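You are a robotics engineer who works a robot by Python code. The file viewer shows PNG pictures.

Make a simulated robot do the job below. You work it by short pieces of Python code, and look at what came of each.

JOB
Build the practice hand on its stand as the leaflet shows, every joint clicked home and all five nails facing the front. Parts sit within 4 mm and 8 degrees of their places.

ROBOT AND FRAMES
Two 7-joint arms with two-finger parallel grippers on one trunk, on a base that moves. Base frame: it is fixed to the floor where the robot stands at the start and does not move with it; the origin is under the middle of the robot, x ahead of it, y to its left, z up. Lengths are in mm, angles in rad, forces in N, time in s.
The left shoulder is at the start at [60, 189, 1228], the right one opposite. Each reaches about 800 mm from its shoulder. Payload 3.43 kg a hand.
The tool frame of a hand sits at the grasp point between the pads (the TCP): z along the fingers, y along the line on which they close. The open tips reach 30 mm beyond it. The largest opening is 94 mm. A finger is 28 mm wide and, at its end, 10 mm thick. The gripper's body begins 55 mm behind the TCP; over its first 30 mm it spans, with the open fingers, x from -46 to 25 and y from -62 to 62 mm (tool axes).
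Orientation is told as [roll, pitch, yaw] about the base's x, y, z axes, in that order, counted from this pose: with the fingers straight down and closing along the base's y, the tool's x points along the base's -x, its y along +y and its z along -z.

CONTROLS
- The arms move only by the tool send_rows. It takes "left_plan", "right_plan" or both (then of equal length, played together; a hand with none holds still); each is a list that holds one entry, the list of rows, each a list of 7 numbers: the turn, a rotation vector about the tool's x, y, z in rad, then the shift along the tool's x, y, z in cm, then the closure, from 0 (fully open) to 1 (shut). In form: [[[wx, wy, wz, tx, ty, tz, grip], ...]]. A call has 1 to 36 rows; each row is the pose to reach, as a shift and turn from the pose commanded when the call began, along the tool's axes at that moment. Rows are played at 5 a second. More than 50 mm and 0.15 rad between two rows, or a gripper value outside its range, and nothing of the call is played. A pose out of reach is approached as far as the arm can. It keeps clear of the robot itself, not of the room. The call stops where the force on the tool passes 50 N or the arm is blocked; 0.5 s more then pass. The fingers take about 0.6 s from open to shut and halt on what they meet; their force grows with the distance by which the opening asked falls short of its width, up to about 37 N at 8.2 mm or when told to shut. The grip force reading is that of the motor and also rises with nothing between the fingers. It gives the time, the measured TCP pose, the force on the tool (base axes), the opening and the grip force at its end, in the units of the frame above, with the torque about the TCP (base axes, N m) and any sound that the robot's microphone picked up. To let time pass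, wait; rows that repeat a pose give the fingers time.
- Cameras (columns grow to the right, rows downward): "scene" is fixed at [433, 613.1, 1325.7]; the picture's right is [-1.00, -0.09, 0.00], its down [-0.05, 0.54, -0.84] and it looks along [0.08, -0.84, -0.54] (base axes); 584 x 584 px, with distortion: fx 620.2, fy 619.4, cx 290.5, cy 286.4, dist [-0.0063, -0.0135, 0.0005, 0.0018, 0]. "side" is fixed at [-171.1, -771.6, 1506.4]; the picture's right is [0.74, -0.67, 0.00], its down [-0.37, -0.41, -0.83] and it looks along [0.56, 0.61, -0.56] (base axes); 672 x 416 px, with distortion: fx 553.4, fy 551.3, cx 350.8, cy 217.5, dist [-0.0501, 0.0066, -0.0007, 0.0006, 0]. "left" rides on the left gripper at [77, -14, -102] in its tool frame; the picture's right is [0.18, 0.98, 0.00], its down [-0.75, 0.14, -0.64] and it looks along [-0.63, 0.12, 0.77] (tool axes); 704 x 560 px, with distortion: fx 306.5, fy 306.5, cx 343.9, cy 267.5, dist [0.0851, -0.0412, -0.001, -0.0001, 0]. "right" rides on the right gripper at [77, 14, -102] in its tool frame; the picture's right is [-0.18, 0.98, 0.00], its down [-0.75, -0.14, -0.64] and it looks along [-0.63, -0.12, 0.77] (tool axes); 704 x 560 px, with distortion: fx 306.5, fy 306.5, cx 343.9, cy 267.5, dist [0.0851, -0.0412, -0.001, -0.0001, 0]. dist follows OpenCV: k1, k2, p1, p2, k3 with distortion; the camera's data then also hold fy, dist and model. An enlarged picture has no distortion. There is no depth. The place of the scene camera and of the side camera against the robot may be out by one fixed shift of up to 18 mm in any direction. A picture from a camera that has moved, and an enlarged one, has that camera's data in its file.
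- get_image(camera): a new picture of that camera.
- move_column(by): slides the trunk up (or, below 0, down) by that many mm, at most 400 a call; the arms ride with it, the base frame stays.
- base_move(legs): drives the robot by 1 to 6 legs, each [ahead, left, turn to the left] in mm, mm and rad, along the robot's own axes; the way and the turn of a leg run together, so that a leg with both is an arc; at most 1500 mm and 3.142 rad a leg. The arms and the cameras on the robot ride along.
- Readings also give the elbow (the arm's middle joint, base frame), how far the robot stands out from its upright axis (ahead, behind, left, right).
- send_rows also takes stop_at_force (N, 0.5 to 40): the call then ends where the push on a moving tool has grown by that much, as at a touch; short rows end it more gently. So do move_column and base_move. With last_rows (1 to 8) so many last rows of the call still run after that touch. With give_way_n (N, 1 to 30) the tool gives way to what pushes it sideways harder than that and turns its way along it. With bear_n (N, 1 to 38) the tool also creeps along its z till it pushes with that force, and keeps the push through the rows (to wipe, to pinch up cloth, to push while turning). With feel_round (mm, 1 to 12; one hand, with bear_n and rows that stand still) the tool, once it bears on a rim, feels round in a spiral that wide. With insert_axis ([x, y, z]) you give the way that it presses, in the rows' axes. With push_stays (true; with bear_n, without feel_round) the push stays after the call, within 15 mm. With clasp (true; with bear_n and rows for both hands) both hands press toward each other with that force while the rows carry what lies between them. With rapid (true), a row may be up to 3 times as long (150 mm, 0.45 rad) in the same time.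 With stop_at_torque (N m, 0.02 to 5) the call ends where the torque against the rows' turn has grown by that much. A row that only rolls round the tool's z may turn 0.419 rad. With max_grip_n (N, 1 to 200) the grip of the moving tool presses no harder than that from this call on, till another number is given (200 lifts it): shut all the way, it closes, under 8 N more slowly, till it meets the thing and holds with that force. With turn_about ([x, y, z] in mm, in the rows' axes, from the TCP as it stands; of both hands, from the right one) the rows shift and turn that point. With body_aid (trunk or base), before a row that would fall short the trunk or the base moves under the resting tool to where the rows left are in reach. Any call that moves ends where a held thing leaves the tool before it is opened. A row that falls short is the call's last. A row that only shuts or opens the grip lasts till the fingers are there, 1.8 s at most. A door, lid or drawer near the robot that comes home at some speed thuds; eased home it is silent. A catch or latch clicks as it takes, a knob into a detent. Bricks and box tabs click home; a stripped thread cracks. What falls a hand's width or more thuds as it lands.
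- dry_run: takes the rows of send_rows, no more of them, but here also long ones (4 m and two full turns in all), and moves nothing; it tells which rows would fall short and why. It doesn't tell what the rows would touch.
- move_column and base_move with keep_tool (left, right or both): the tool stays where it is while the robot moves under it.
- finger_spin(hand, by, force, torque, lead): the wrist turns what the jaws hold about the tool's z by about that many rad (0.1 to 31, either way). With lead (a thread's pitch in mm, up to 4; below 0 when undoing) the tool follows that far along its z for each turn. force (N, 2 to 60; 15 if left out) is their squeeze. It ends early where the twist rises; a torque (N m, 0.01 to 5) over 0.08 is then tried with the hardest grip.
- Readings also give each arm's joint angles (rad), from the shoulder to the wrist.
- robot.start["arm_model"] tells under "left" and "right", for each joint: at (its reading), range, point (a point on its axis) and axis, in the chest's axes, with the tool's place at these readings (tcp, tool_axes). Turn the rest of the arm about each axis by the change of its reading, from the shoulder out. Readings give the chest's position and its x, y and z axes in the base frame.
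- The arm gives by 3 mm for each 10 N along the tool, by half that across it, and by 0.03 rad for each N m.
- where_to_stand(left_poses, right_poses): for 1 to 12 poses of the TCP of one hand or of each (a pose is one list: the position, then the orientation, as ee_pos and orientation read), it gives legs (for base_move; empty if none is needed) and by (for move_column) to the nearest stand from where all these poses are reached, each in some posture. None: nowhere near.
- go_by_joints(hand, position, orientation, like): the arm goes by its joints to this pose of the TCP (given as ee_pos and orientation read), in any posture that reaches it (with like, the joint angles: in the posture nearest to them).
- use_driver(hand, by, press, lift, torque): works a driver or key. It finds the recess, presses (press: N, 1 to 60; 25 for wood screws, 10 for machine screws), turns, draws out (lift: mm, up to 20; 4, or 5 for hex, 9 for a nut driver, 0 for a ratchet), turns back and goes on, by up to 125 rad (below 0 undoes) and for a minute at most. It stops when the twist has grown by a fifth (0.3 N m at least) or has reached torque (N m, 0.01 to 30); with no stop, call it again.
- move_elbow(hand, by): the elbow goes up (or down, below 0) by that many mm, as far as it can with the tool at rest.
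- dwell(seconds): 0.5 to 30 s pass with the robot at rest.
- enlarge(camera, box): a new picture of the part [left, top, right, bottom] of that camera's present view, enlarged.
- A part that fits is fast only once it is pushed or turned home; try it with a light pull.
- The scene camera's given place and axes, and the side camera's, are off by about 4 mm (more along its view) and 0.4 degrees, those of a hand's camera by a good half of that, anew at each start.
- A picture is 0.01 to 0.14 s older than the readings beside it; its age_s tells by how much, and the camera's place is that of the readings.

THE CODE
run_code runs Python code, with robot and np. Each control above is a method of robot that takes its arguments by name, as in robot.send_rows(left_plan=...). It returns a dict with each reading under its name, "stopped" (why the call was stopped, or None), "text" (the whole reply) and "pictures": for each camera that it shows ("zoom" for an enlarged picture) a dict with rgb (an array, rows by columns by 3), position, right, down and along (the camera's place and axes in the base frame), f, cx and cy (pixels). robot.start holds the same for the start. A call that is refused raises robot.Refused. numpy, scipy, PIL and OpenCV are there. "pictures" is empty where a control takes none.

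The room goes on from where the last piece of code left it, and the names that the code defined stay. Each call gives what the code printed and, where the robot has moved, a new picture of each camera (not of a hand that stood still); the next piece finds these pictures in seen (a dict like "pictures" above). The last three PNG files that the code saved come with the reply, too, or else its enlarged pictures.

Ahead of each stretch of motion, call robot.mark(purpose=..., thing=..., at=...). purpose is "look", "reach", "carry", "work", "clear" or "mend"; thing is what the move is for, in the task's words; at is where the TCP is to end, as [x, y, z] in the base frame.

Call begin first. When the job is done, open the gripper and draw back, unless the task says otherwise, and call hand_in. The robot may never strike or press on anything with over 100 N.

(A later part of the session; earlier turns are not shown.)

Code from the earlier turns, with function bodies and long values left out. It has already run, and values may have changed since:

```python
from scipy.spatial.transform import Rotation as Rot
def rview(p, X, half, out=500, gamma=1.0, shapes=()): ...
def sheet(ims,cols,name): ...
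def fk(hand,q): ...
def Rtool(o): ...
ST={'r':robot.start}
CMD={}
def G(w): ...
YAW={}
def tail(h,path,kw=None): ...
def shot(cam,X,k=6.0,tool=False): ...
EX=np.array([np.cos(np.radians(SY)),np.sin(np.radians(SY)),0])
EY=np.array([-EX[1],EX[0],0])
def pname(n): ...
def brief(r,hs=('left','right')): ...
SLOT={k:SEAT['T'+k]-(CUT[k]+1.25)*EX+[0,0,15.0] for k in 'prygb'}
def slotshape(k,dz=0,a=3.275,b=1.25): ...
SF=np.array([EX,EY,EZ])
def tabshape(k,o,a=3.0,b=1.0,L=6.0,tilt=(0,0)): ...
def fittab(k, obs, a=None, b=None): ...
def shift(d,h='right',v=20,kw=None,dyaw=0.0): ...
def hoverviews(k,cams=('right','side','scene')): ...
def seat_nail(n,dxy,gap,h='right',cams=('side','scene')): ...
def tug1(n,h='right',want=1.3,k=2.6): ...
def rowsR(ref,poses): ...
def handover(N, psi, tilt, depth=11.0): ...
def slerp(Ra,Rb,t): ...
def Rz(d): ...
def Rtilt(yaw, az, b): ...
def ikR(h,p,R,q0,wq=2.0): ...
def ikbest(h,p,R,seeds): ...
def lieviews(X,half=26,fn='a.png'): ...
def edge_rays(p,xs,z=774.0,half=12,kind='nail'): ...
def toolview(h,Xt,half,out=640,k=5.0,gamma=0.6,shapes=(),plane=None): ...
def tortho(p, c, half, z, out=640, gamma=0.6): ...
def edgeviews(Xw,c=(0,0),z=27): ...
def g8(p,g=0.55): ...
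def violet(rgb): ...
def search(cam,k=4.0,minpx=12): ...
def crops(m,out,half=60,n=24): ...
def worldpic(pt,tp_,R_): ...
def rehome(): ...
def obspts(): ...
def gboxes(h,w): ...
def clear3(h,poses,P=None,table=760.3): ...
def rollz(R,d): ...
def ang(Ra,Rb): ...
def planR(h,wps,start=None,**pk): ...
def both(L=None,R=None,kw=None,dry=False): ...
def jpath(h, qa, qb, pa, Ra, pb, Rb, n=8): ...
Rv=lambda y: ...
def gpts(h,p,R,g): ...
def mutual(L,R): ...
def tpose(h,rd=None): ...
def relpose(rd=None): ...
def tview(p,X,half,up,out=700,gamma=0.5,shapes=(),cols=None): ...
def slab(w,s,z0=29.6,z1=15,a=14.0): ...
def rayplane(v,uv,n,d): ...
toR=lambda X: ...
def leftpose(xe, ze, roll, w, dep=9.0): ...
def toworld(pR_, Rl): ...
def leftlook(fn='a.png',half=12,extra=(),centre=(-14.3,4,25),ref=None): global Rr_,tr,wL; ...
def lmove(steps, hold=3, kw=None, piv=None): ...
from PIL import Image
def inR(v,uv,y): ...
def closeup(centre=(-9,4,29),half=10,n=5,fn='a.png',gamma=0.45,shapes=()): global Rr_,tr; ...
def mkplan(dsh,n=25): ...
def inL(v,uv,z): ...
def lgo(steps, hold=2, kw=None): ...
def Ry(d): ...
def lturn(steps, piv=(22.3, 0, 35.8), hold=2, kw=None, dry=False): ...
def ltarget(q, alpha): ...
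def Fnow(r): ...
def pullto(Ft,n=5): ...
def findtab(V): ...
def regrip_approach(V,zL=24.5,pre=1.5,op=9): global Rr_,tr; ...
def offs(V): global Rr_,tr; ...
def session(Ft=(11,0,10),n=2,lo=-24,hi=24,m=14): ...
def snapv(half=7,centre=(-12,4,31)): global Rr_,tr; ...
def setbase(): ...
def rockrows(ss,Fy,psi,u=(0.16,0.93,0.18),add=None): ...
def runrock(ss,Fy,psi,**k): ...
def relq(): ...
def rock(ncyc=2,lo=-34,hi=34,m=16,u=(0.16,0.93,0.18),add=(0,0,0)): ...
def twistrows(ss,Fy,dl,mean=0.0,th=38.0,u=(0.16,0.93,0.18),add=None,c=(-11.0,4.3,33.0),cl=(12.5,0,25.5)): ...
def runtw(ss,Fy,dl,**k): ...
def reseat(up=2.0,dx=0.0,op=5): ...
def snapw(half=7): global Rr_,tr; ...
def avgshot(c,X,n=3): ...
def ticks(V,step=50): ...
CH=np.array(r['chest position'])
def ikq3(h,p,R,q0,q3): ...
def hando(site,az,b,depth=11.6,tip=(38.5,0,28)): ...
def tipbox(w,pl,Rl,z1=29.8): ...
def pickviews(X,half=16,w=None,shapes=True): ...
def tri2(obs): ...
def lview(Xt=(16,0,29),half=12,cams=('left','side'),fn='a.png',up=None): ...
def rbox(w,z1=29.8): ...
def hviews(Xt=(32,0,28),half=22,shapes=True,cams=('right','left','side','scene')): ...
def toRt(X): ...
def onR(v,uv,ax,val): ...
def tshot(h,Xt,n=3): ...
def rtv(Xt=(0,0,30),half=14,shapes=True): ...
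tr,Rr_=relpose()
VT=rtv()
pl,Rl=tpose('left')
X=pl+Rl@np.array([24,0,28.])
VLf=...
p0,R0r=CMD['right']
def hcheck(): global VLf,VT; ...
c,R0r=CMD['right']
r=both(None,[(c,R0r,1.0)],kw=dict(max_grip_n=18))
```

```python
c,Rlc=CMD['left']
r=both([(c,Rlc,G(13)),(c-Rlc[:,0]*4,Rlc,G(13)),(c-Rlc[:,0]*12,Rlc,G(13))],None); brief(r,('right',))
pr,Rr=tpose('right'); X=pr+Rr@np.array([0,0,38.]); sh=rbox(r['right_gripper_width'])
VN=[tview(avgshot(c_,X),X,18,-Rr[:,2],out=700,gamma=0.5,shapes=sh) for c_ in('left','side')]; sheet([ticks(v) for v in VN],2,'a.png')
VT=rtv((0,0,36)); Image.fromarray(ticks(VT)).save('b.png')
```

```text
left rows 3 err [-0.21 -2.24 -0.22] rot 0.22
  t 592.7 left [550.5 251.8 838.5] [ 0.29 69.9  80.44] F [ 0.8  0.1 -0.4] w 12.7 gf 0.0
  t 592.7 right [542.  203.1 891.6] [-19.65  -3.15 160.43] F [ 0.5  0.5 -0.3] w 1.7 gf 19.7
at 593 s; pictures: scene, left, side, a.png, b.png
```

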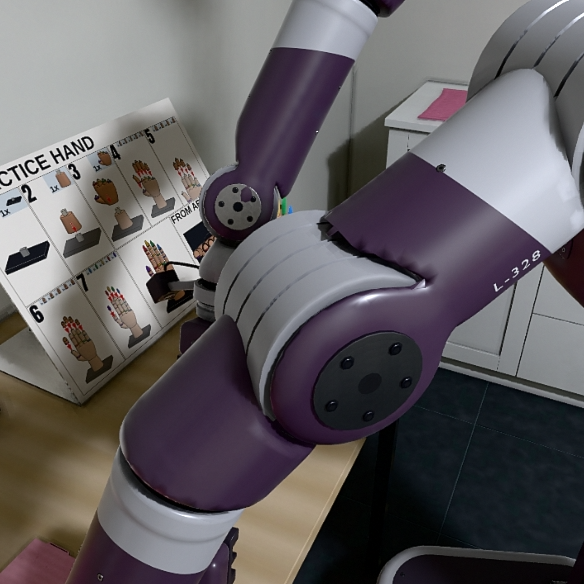

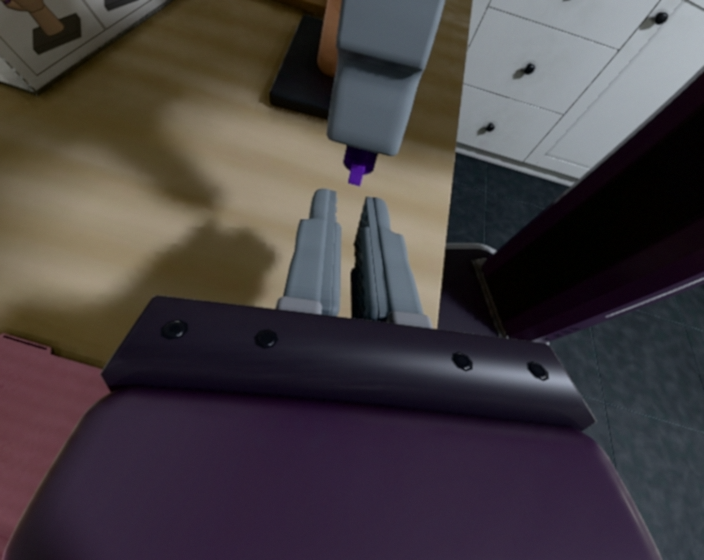

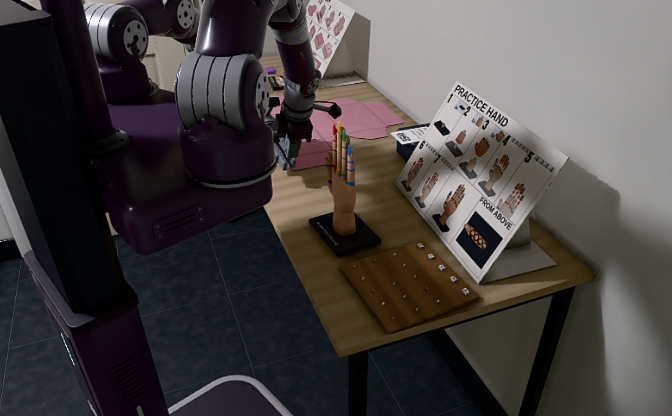

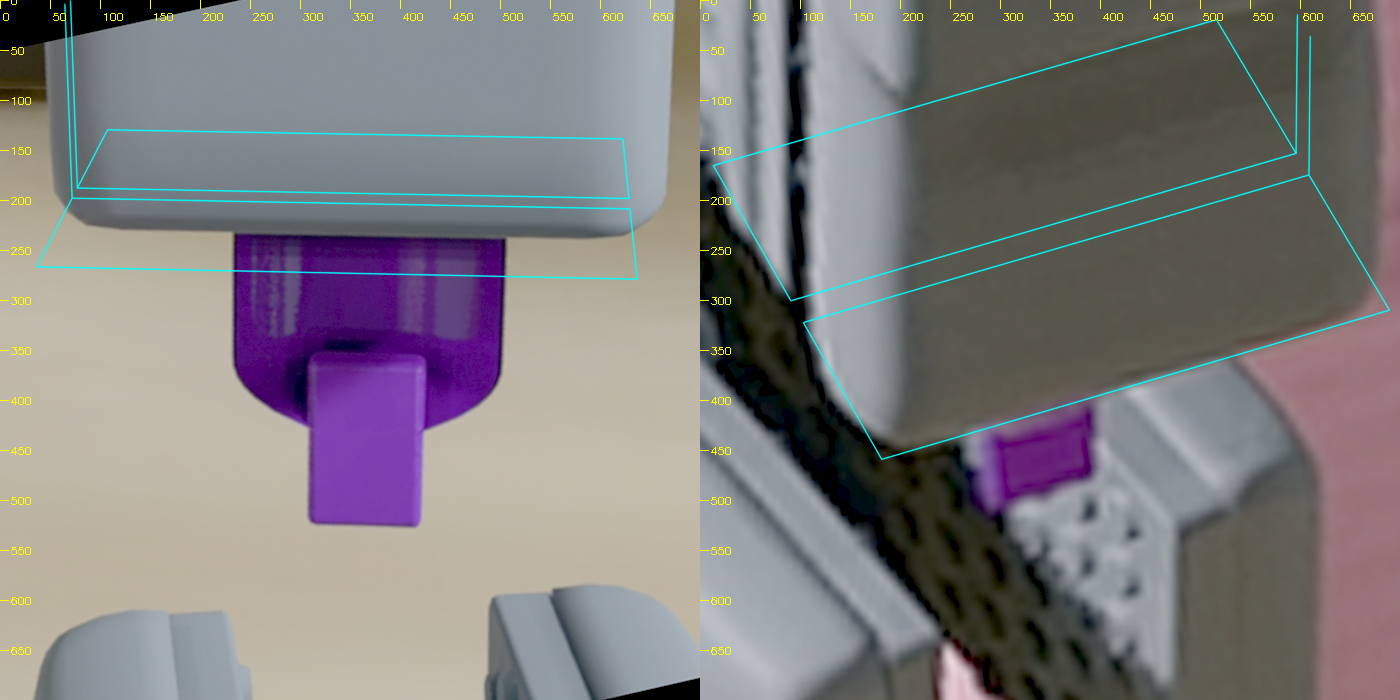

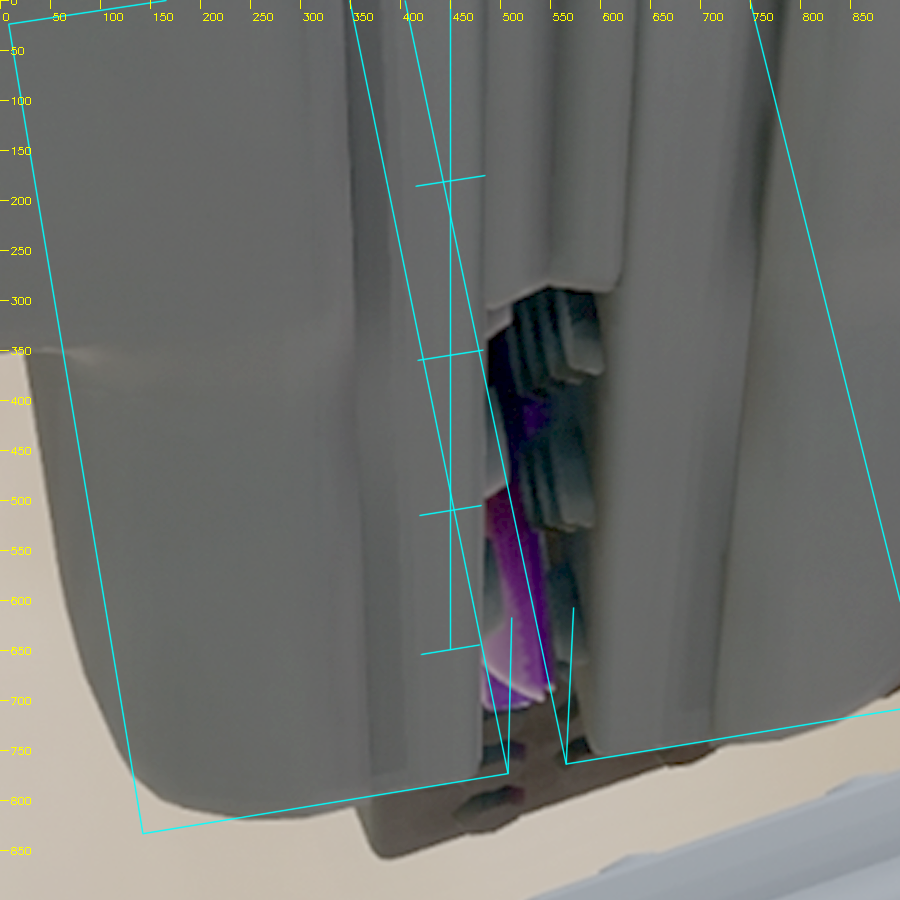

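```python
k='p'; n='Np'; R75=Rtool([0,0,np.radians(75)])
HOVp=SLOT['p']-2.7*EX+[0,0,4.0+48.3]; print(HOVp)
p0,R0r=CMD['right']
PRp=planR('right',[(p0-R0r[:,2]*25,slerp(R0r,R75,0.05),1.0),(np.array([536,150,975.]),slerp(R0r,R75,0.7),1.0),(HOVp+40*EY+[0,0,16],R75,1.0),(HOVp+[0,0,14],R75,1.0,70),(HOVp,R75,1.0,35)],v=140.,blend=[15,25,20,8])
c,Rlc=CMD['left']; LREST=np.array([390,330,930.]); RLrest=Rtilt(100,-80,55)
L=planR('left',[(c-Rlc[:,2]*45+[0,0,0],Rlc,G(20)),(LREST,RLrest,G(40))],v=150.)
print(len(L),len(PRp),mutual(L,PRp)); print(clear3('left',L)); print(clear3('right',PRp))
low=[(HOVp+1.5*EX-[0,0,z],R75,G(w_)) for z in(4,6.5) for w_ in(2,8)]; print(clear3('right',low))
t_=both(L,PRp,dry=True); print(t_)
q,e=ikR('left',LREST,RLrest,np.array(ST['r']['left_joint angles'])); pts=fk('left',q)[2]+CH; print(q,e)
Cs=np.array([433,613.1,1325.7]); d=(SLOT['p']-Cs)/np.linalg.norm(SLOT['p']-Cs); print([round(float(np.linalg.norm(np.cross(p_-Cs,d)))) for p_ in pts])
```

```text
[524.36  56.99 972.12]
11 20 {'tip': (33.6, 0), 'fing': (40.9, 0), 'body': (85.3, 0), 'box': (109.9, 0), 'wrist': (114.7, 0), 'cam': (46.7, 0)}
{'tip': (57.9, 0, 'table'), 'fing': (66.6, 0, 'table'), 'body': (77.0, 0, 'table'), 'box': (55.4, 0, 'table'), 'wrist': (70.6, 0, 'table'), 'cam': (143.2, 0, 'table')}
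{'tip': (6.1, 19, ''), 'fing': (12.7, 18, ''), 'body': (9.6, 19, ''), 'box': (55.6, 19, ''), 'wrist': (45.2, 19, ''), 'cam': (3.1, 9, '')}
{'tip': (0.0, 2, ''), 'fing': (12.7, 0, ''), 'body': (5.3, 2, ''), 'box': (55.1, 3, ''), 'wrist': (38.8, 3, ''), 'cam': (3.7, 2, '')}
every row is in reach
[ 0.97  0.51  1.15  1.31 -2.44 -1.09 -3.  ] 0.0010499652549284628
[310, 326, 315, 168, 113, 188, 187]
at 593 s; pictures: scene, side
```

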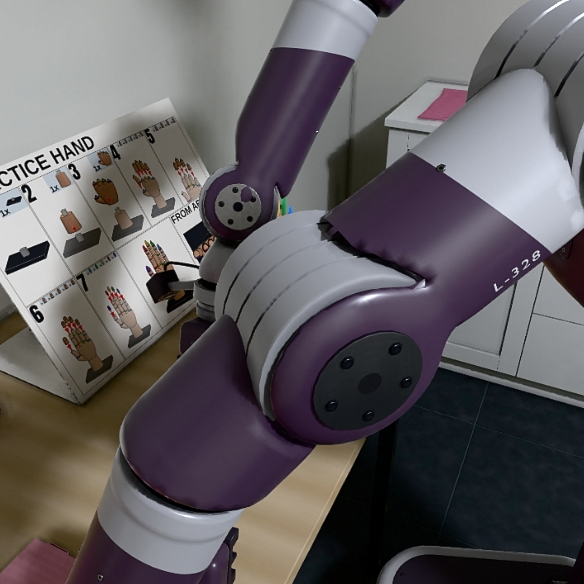

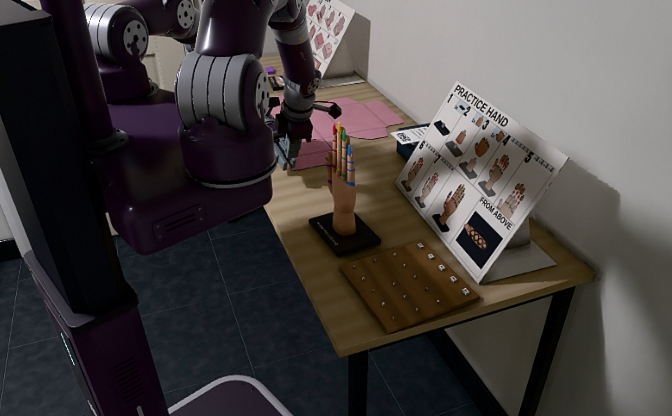

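```python
PRp=planR('right',[(p0-R0r[:,2]*25,slerp(R0r,R75,0.05),1.0),(np.array([538,172,985.]),slerp(R0r,R75,0.7),1.0),(HOVp+55*EY+[0,0,28],R75,1.0),(HOVp+[0,0,20],R75,1.0,70),(HOVp,R75,1.0,35)],v=140.,blend=[15,25,20,10])
RLrest=Rtilt(82,-98,60); LREST=np.array([385,330,920.])
L=planR('left',[(c-Rlc[:,2]*45+[0,0,0],Rlc,G(20)),(LREST,RLrest,G(40))],v=150.)
print(len(L),len(PRp),mutual(L,PRp)); print(clear3('left',L)); print(clear3('right',PRp))
t_=both(L,PRp,dry=True); print(t_)
q,e=ikR('left',LREST,RLrest,np.array(ST['r']['left_joint angles'])); pts=fk('left',q)[2]+CH; print(q,e,[round(float(np.linalg.norm(np.cross(p_-Cs,d)))) for p_ in pts])
pr,Rr=tpose('right'); X=pr+Rr@np.array([45,10,-95.])
def boxl(lo,hi):
    cs=np.array([[x,y,z] for x in(lo[0],hi[0]) for y in(lo[1],hi[1]) for z in(lo[2],hi[2])]); return [cs[[a,b]]@Rr.T+pr for a,b in[(0,1),(2,3),(4,5),(6,7),(0,2),(1,3),(4,6),(5,7),(0,4),(1,5),(2,6),(3,7)]]
sh=sum([boxl(lo_,hi_) for nm,lo_,hi_ in gboxes('right',2) if nm in('cam','body')],[])
V=[tview(shot(c_,X,k=2.5),X,100,-Rr[:,2],gamma=0.5,shapes=sh) for c_ in('side','scene')]; sheet(V,2,'a.png')
```

```text
10 22 {'tip': (33.6, 0), 'fing': (41.3, 0), 'body': (86.1, 0), 'box': (110.5, 0), 'wrist': (115.2, 0), 'cam': (47.4, 0)}
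{'tip': (58.2, 0, 'table'), 'fing': (66.9, 0, 'table'), 'body': (77.3, 0, 'table'), 'box': (55.7, 0, 'table'), 'wrist': (70.9, 0, 'table'), 'cam': (143.5, 0, 'table')}
{'tip': (6.1, 21, ''), 'fing': (12.7, 20, ''), 'body': (9.6, 21, ''), 'box': (55.6, 21, ''), 'wrist': (45.2, 21, ''), 'cam': (10.2, 21, '')}
every row is in reach
[ 0.87  0.69  1.07  1.13 -2.64 -1.26 -3.  ] 0.0010484127458358873 [310, 326, 285, 131, 80, 191, 191]
at 593 s; pictures: scene, side, a.png
```

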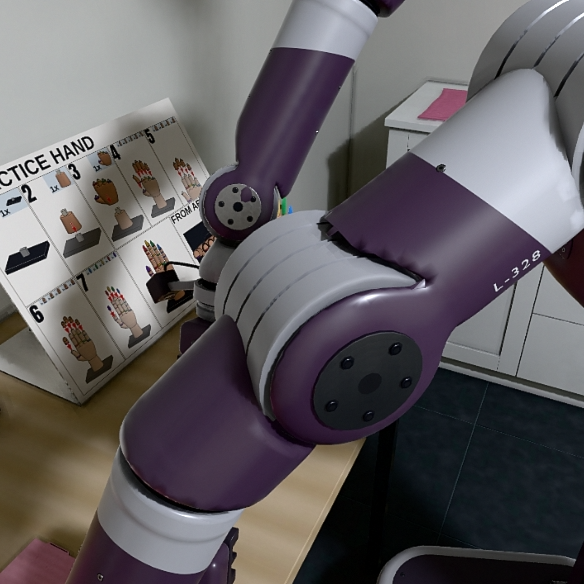

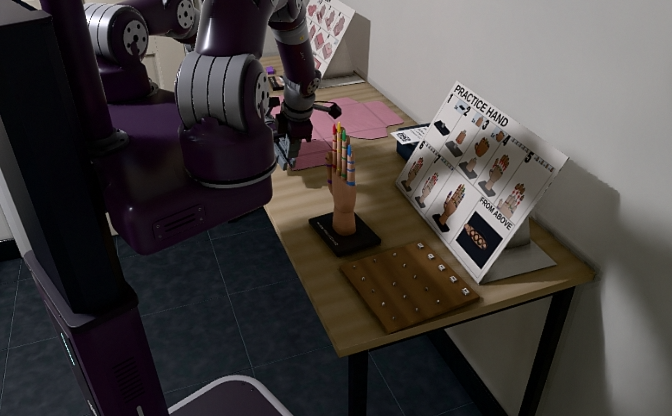

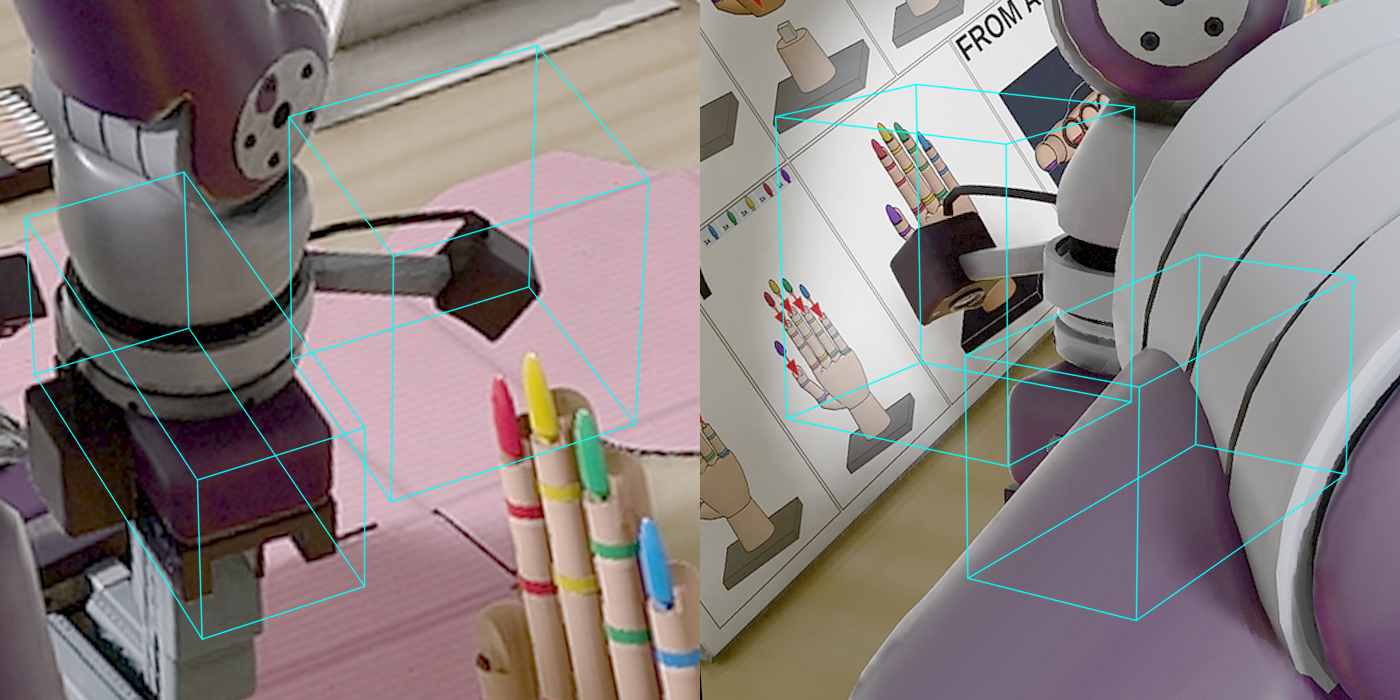

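```python
RLrest=Rtilt(100,-80,55)@Rot.from_rotvec([0,0,np.radians(-25)]).as_matrix(); LREST=np.array([370,340,930.])
L=planR('left',[(c-Rlc[:,2]*45,Rlc,G(20)),(LREST,RLrest,G(40))],v=150.)
q,e=ikR('left',LREST,RLrest,np.array(ST['r']['left_joint angles'])); pts=fk('left',q)[2]+CH; print(q,e,[round(float(np.linalg.norm(np.cross(p_-Cs,d)))) for p_ in pts],mutual(L,PRp))
t_=both(L,PRp,dry=True); print(t_)
if 'every row' in t_ and e<1:
    robot.mark(purpose='carry',thing=pname('Np'),at=[float(x) for x in SLOT['p']-1.2*EX+[0,0,46]])
    r=both(L,PRp); YAW['right']=75.; print(r['stopped'])
    W=hoverviews('p',('side','scene'))
```

```text
[ 1.04  0.76  0.68  1.68 -2.45 -0.97 -2.69] 0.0004574458107852711 [310, 326, 281, 149, 113, 204, 203] {'tip': (33.6, 0), 'fing': (40.6, 0), 'body': (84.9, 0), 'box': (109.5, 0), 'wrist': (114.4, 0), 'cam': (46.3, 0)}
every row is in reach
left rows 22 err [-0.8 -1.5 -1.4] rot 0.25
right rows 22 err [-0.86 -0.19 -0.72] rot 0.08
  t 597.4 left [369.2 338.5 928.6] [ 30.77  47.9  138.94] F [0.3 0.7 0. ] w 40.0 gf 0.2
  t 597.4 right [523.5  56.8 971.4] [-0.06 -0.06 75.  ] F [-0.2  0.6  0.8] w 1.7 gf 19.4
None
at 597 s; pictures: scene, right, left, side, a.png
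```

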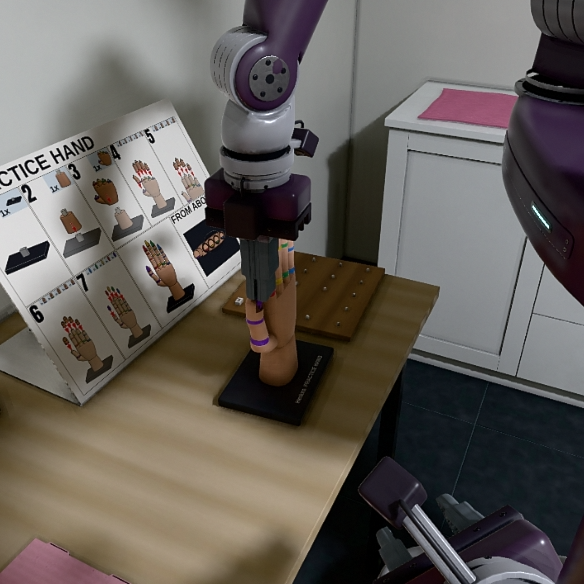

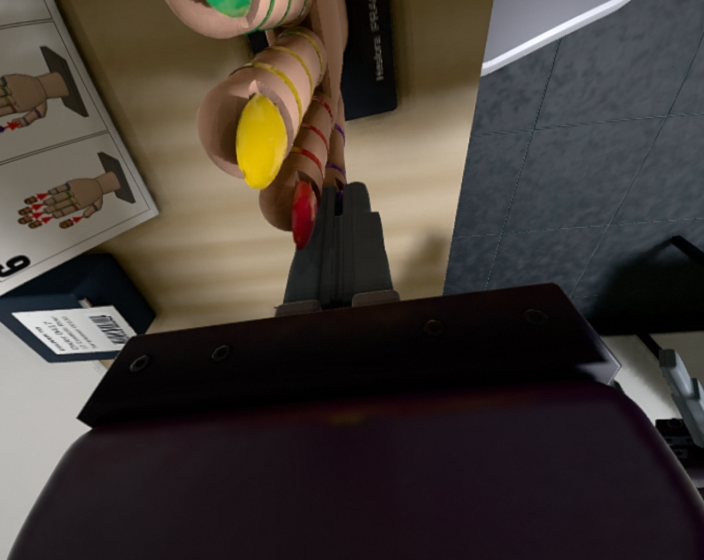

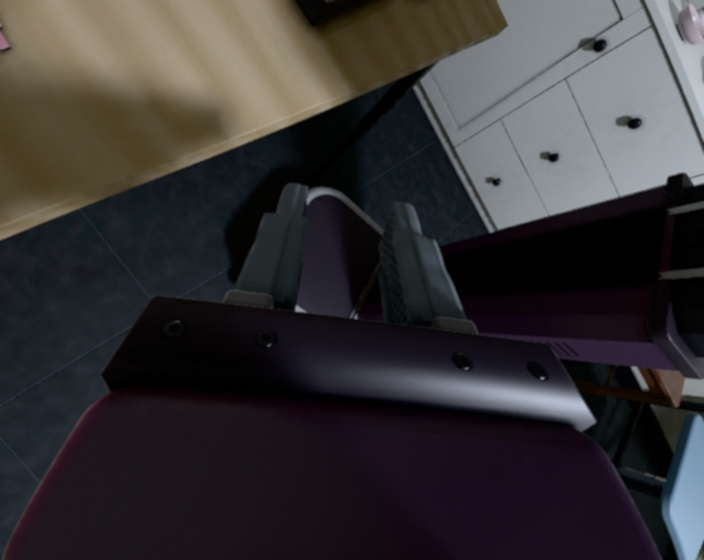

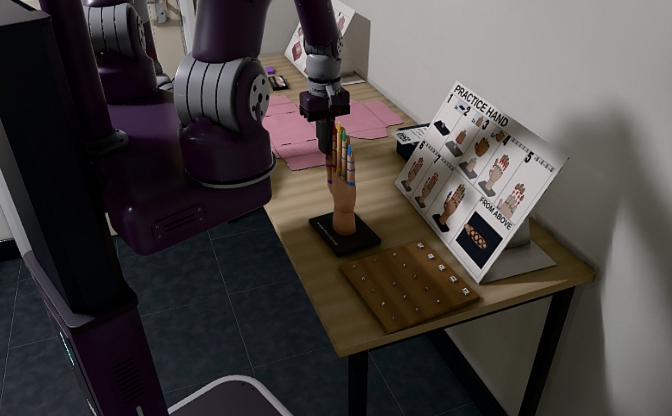

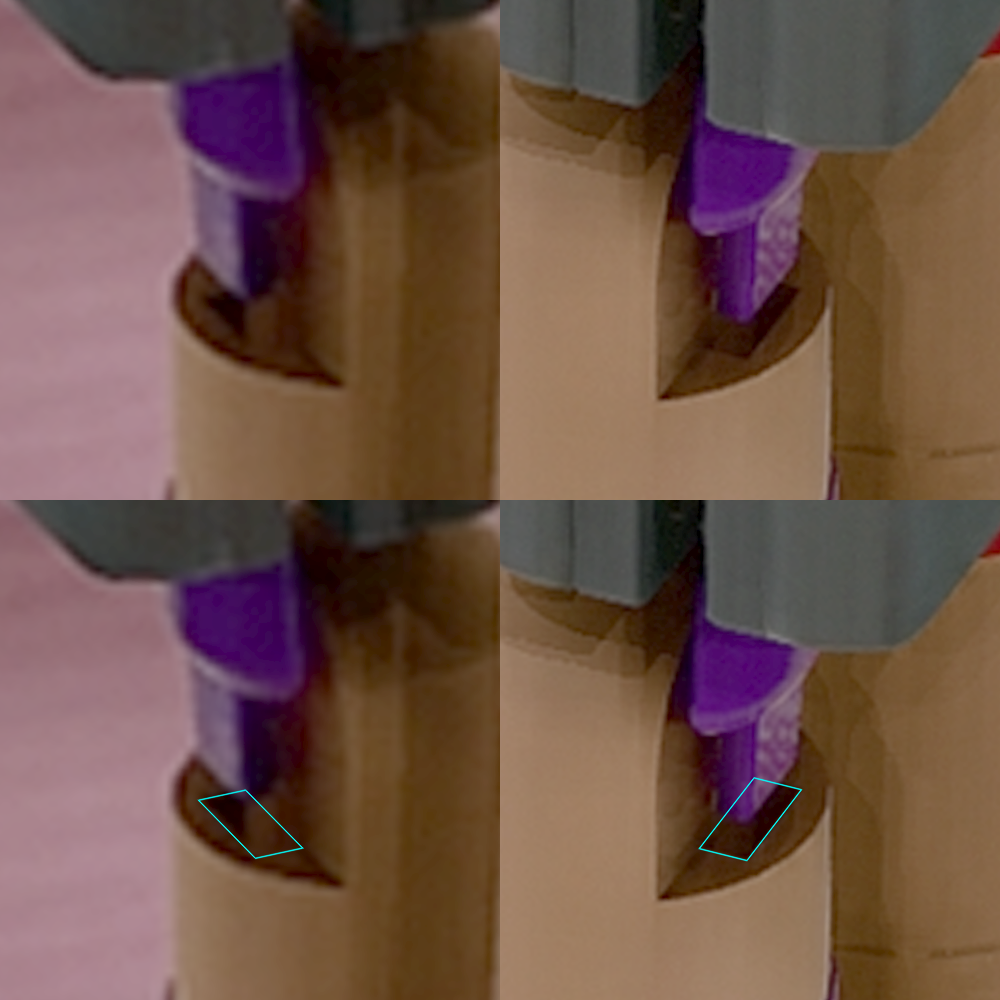

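```python
x=fittab('p',[(W[0],(196,248),-1,1),(W[0],(244,302),-1,-1),(W[0],(277,293),1,-1),(W[1],(250,323),-1,1),(W[1],(298,262),-1,-1),(W[1],(217,313),1,1)])
def tabviews(o,half=8,a=2.85,b=1.0,zc=2.5):
    X=SLOT['p']+[0,0,zc]; ps=[avgshot(c_,X,4) for c_ in('side','scene')]
    Z=[rview(p_,X,half,650,gamma=0.55) for p_ in ps]; Z2=[rview(p_,X,half,650,gamma=0.55,shapes=tabshape('p',o,a,b)+[slotshape('p')]) for p_ in ps]
    sheet([ticks(z) for z in Z]+Z2,2,'a.png'); return Z
Z=tabviews(x[:3])
```

```text
tab [-0.56  0.68  2.53  2.86  0.87] res [-0.17  0.19 -0.1   0.02 -0.1   0.11 -0.12 -0.12 -0.13 -0.16 -0.12 -0.04]
at 597 s; pictures: a.png
```

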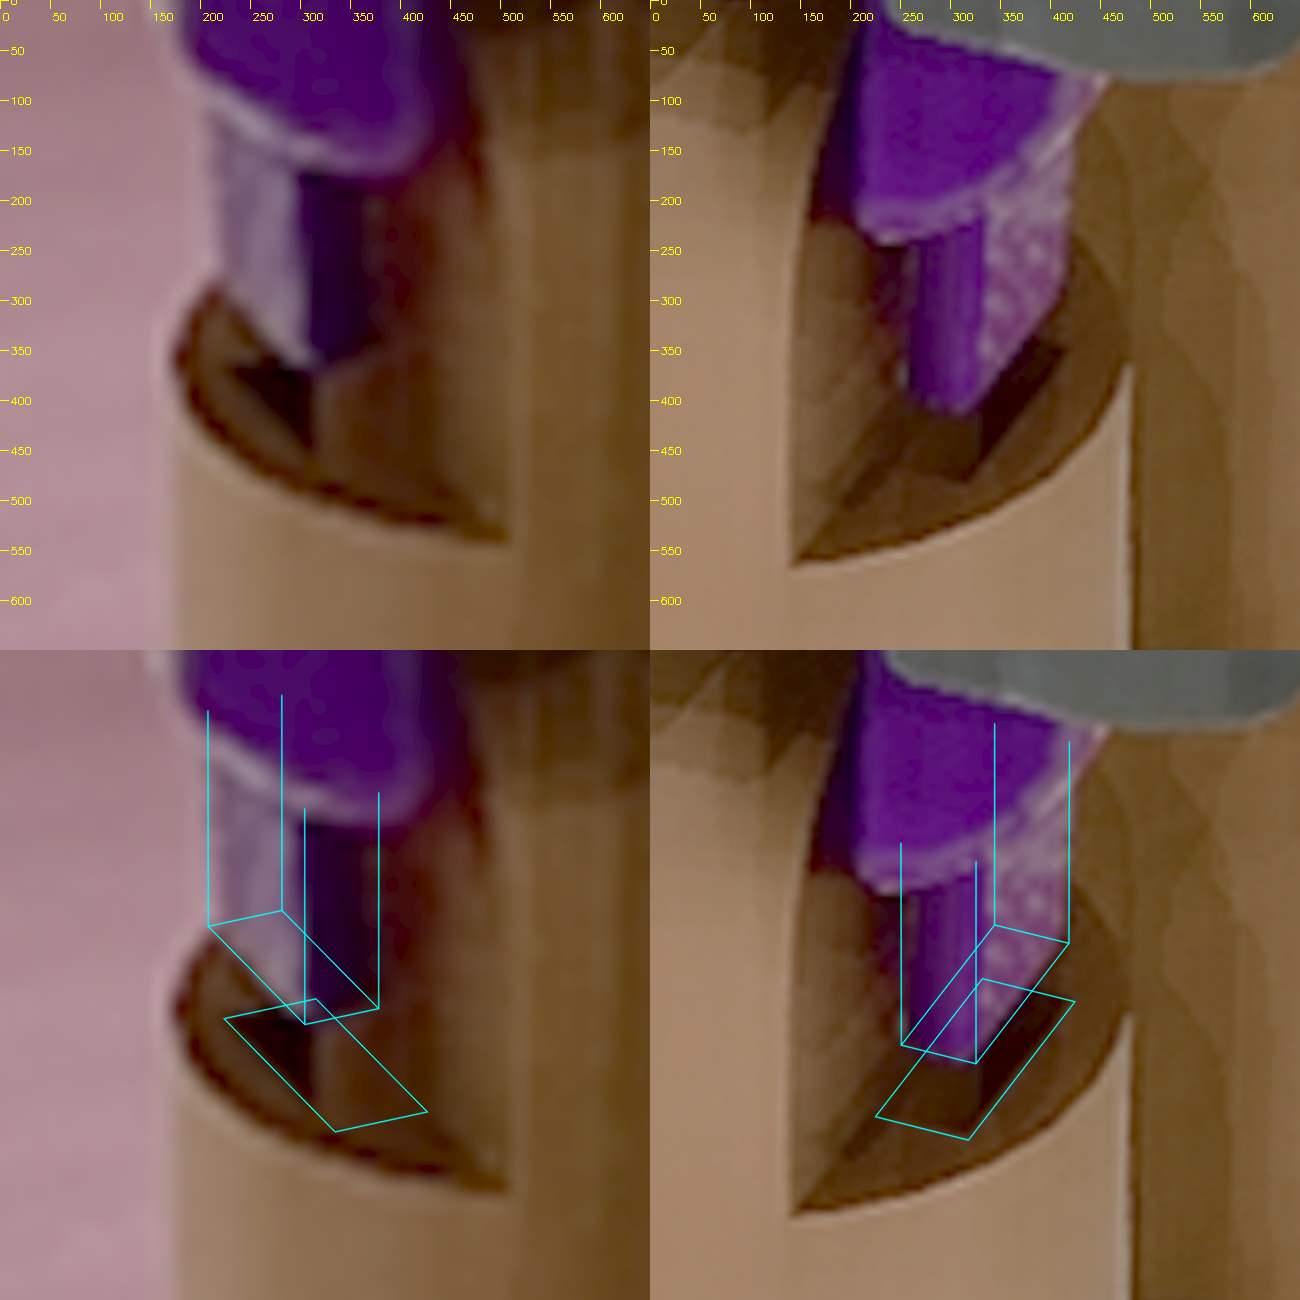

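```python
r=shift([0.6,-0.7,-1.1])
Z=tabviews([0,0,1.4])
```

```text
rows 1 target [524.76  56.16 971.02] 75.0 err [ 0.54  0.94 -0.72]
  t 597.8 right [525.3  57.1 970.3] [-0.17 -0.06 75.  ] F [ 0.1 -1.   0.2] w 1.7 gf 19.5
at 598 s; pictures: scene, side, a.png
```

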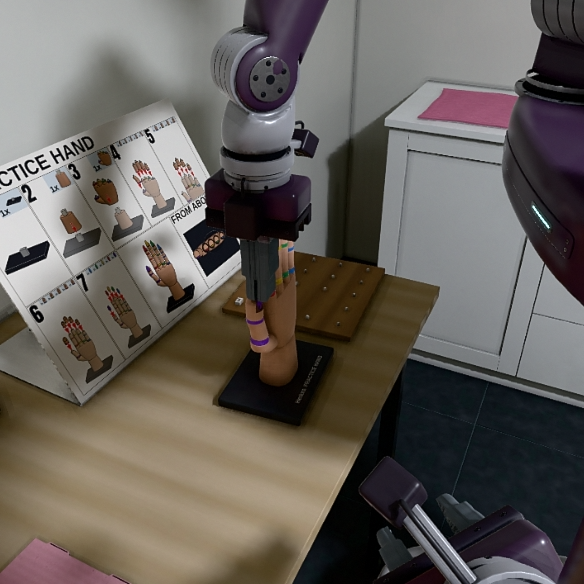

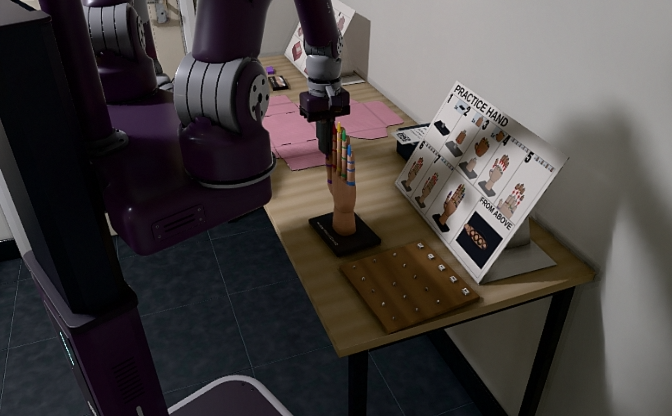

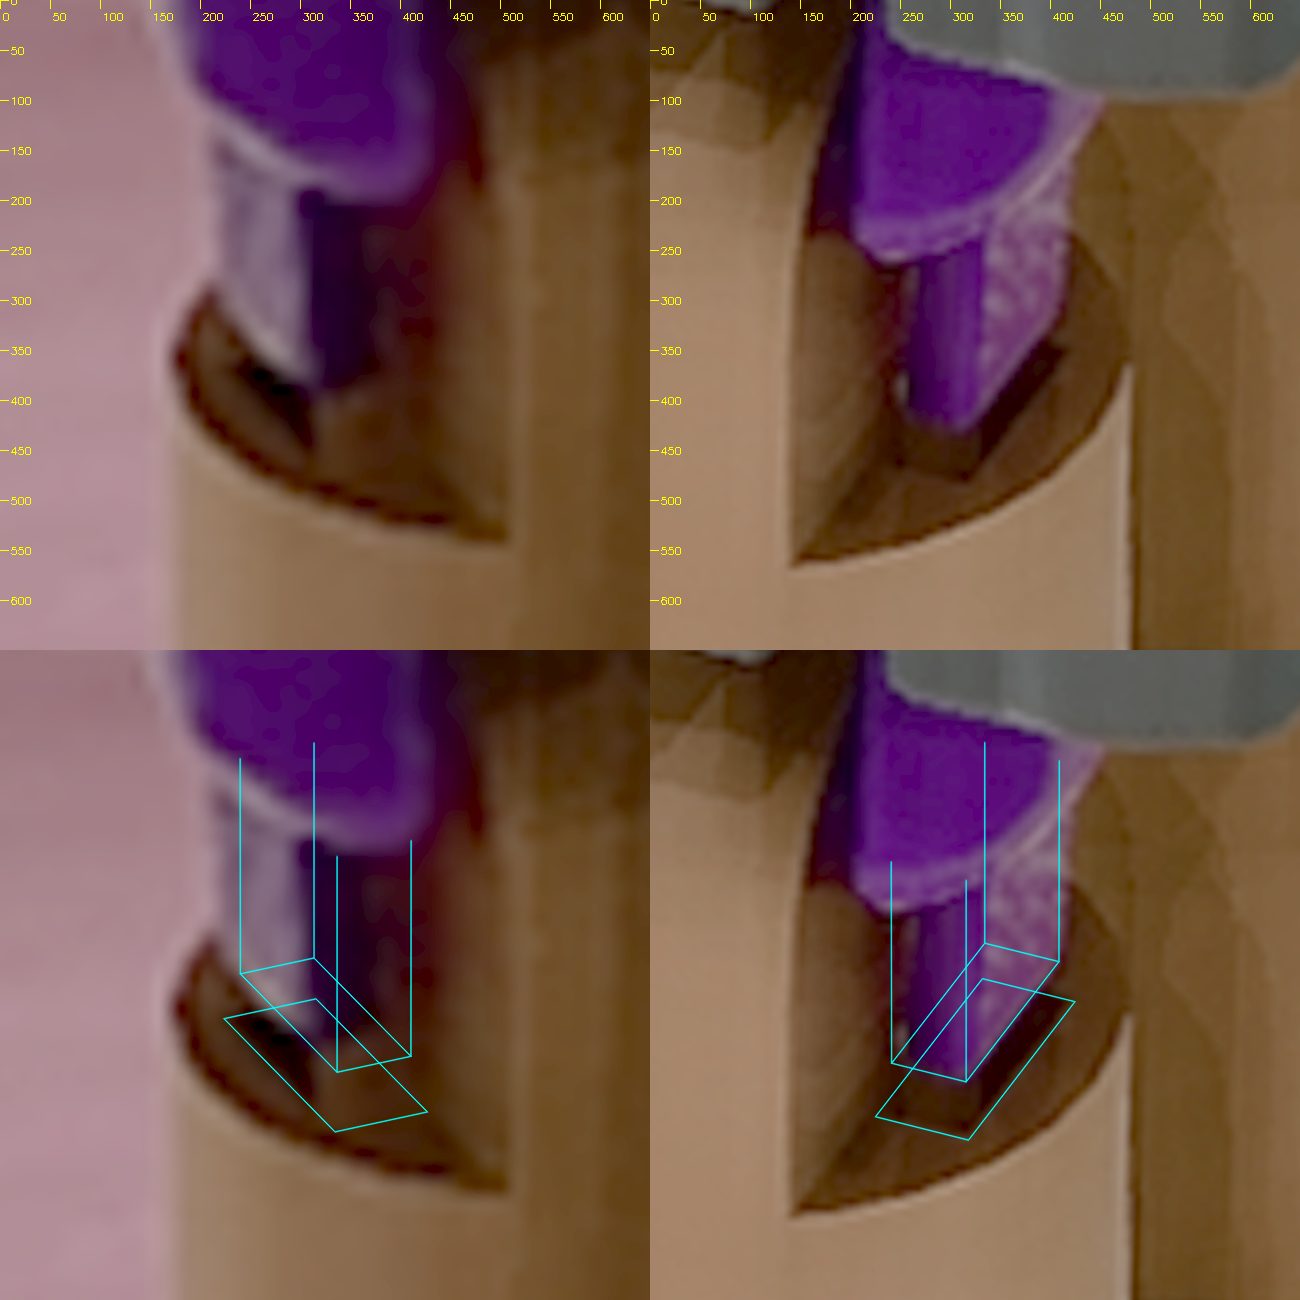

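```python
c=CMD['right'][0]+np.array([0.5,-0.6,-0.5])@SF
r=tail('right',[(c,[0,0,75.],1.0)]*2)
Z=tabviews([0,0,1.3])
```

```text
rows 2 target [525.08  55.45 970.52] 75.0 err [-0.58  0.05 -0.22]
  t 598.3 right [524.5  55.5 970.3] [-0.17 -0.17 75.  ] F [-1.3 -0.3  0.2] w 1.7 gf 19.8
at 598 s; pictures: scene, side, a.png
```

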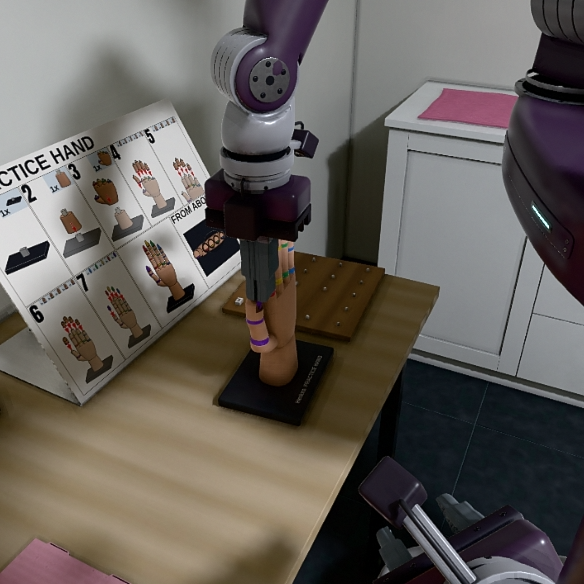

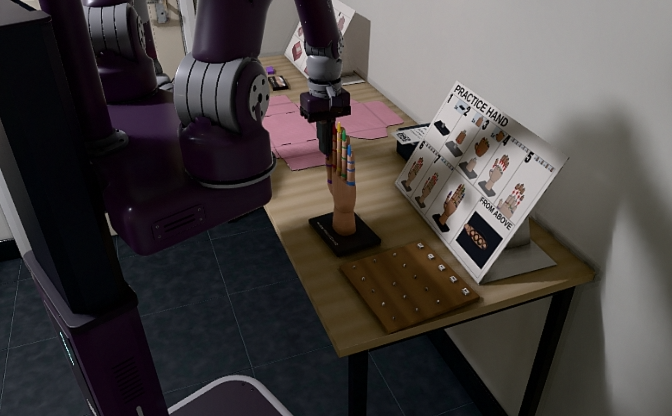

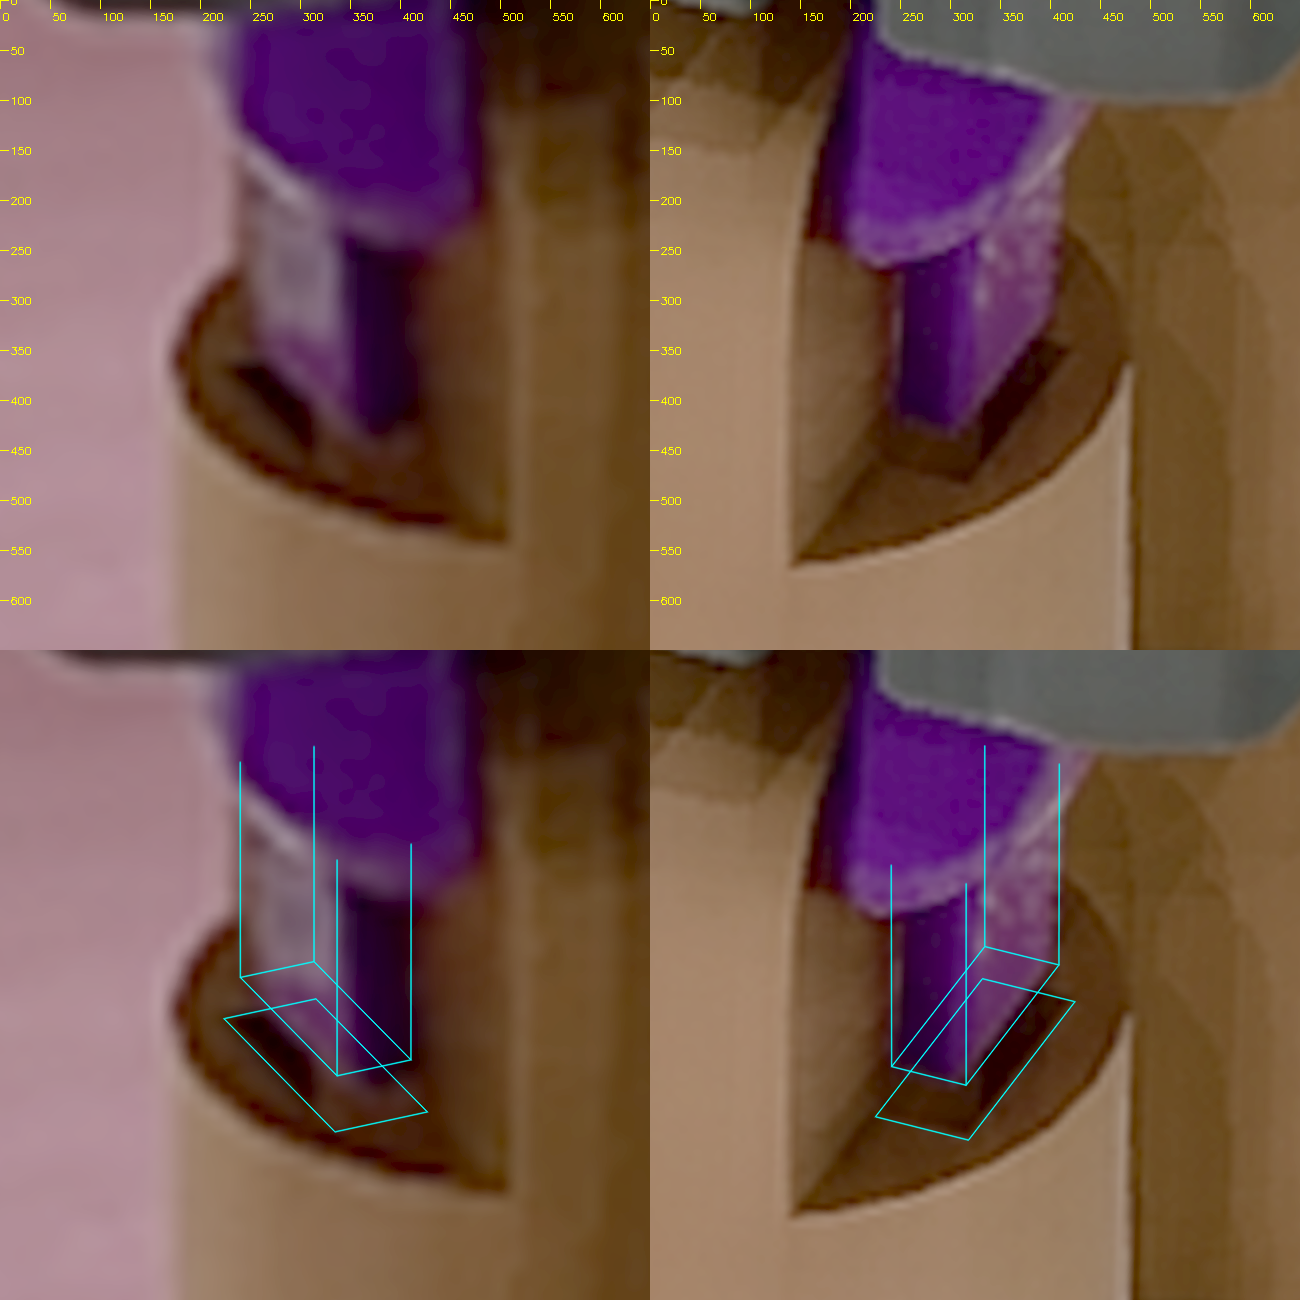

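```python
c=CMD['right'][0]+np.array([-0.3,0.35,0])@SF; o=[0,0,75.]; z0=ST['r']['right_ee_pos'][2]
robot.mark(purpose='work',thing=pname('Np'),at=[float(c[0]),float(c[1]),float(c[2]-6)])
r=tail('right',[(c-[0,0,z],o,1.0) for z in (0.4,1.4,2.4,3.4,4.4,5.4,6.4,7.4)],dict(stop_at_force=5))
sank=z0-r['right_ee_pos'][2]; print('sank',sank,r['stopped']); print(r['text'][-400:])
if r['stopped']: CMD['right']=(np.r_[c[:2],c[2]-sank],CMD['right'][1])
def wide(half=16,zc=8,shapes=()):
    X=SLOT['p']+[0,0,zc]; Z=[rview(avgshot(c_,X,4),X,half,700,gamma=0.55,shapes=shapes) for c_ in('side','scene')]; sheet([ticks(z) for z in Z],2,'b.png'); return Z
Z=tabviews([0,0,1.3-sank]); ZW=wide()
```

```text
rows 8 target [524.89  55.87 963.12] 75.0 err [-0.29  0.83  4.58]
  t 600.5 right [524.6  56.7 967.7] [-0.06 -0.06 75.  ] F [0.2 0.4 0.2] w 1.7 gf 20.0
  | stopped in row 8 (right hand): the force on the tool changed by as much as was asked; the commanded pose now l
sank 2.599999999999909 stopped in row 8 (right hand): the force on the tool changed by as much as was asked; the commanded pose now lies on the row's line, as far along as the tool got
left (down, up): [-792.0, 198.0]
robot x, y, heading: [120.3, 44.7, 0.001]
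stands out: [457.0, 259.0, 514.0, 277.0]
chest position: [124.4, 46.2, 1218.6]
chest axes: [[1.0, 0.0014, -0.0011], [-0.0014, 1.0, -0.0015], [0.0011, 0.0015, 1.0]]
stopped in row 8 (right hand): the force on the tool changed by as much as was asked; the commanded pose now lies on the row's line, as far along as the tool got
at 601 s; pictures: scene, right, side, a.png, b.png
```

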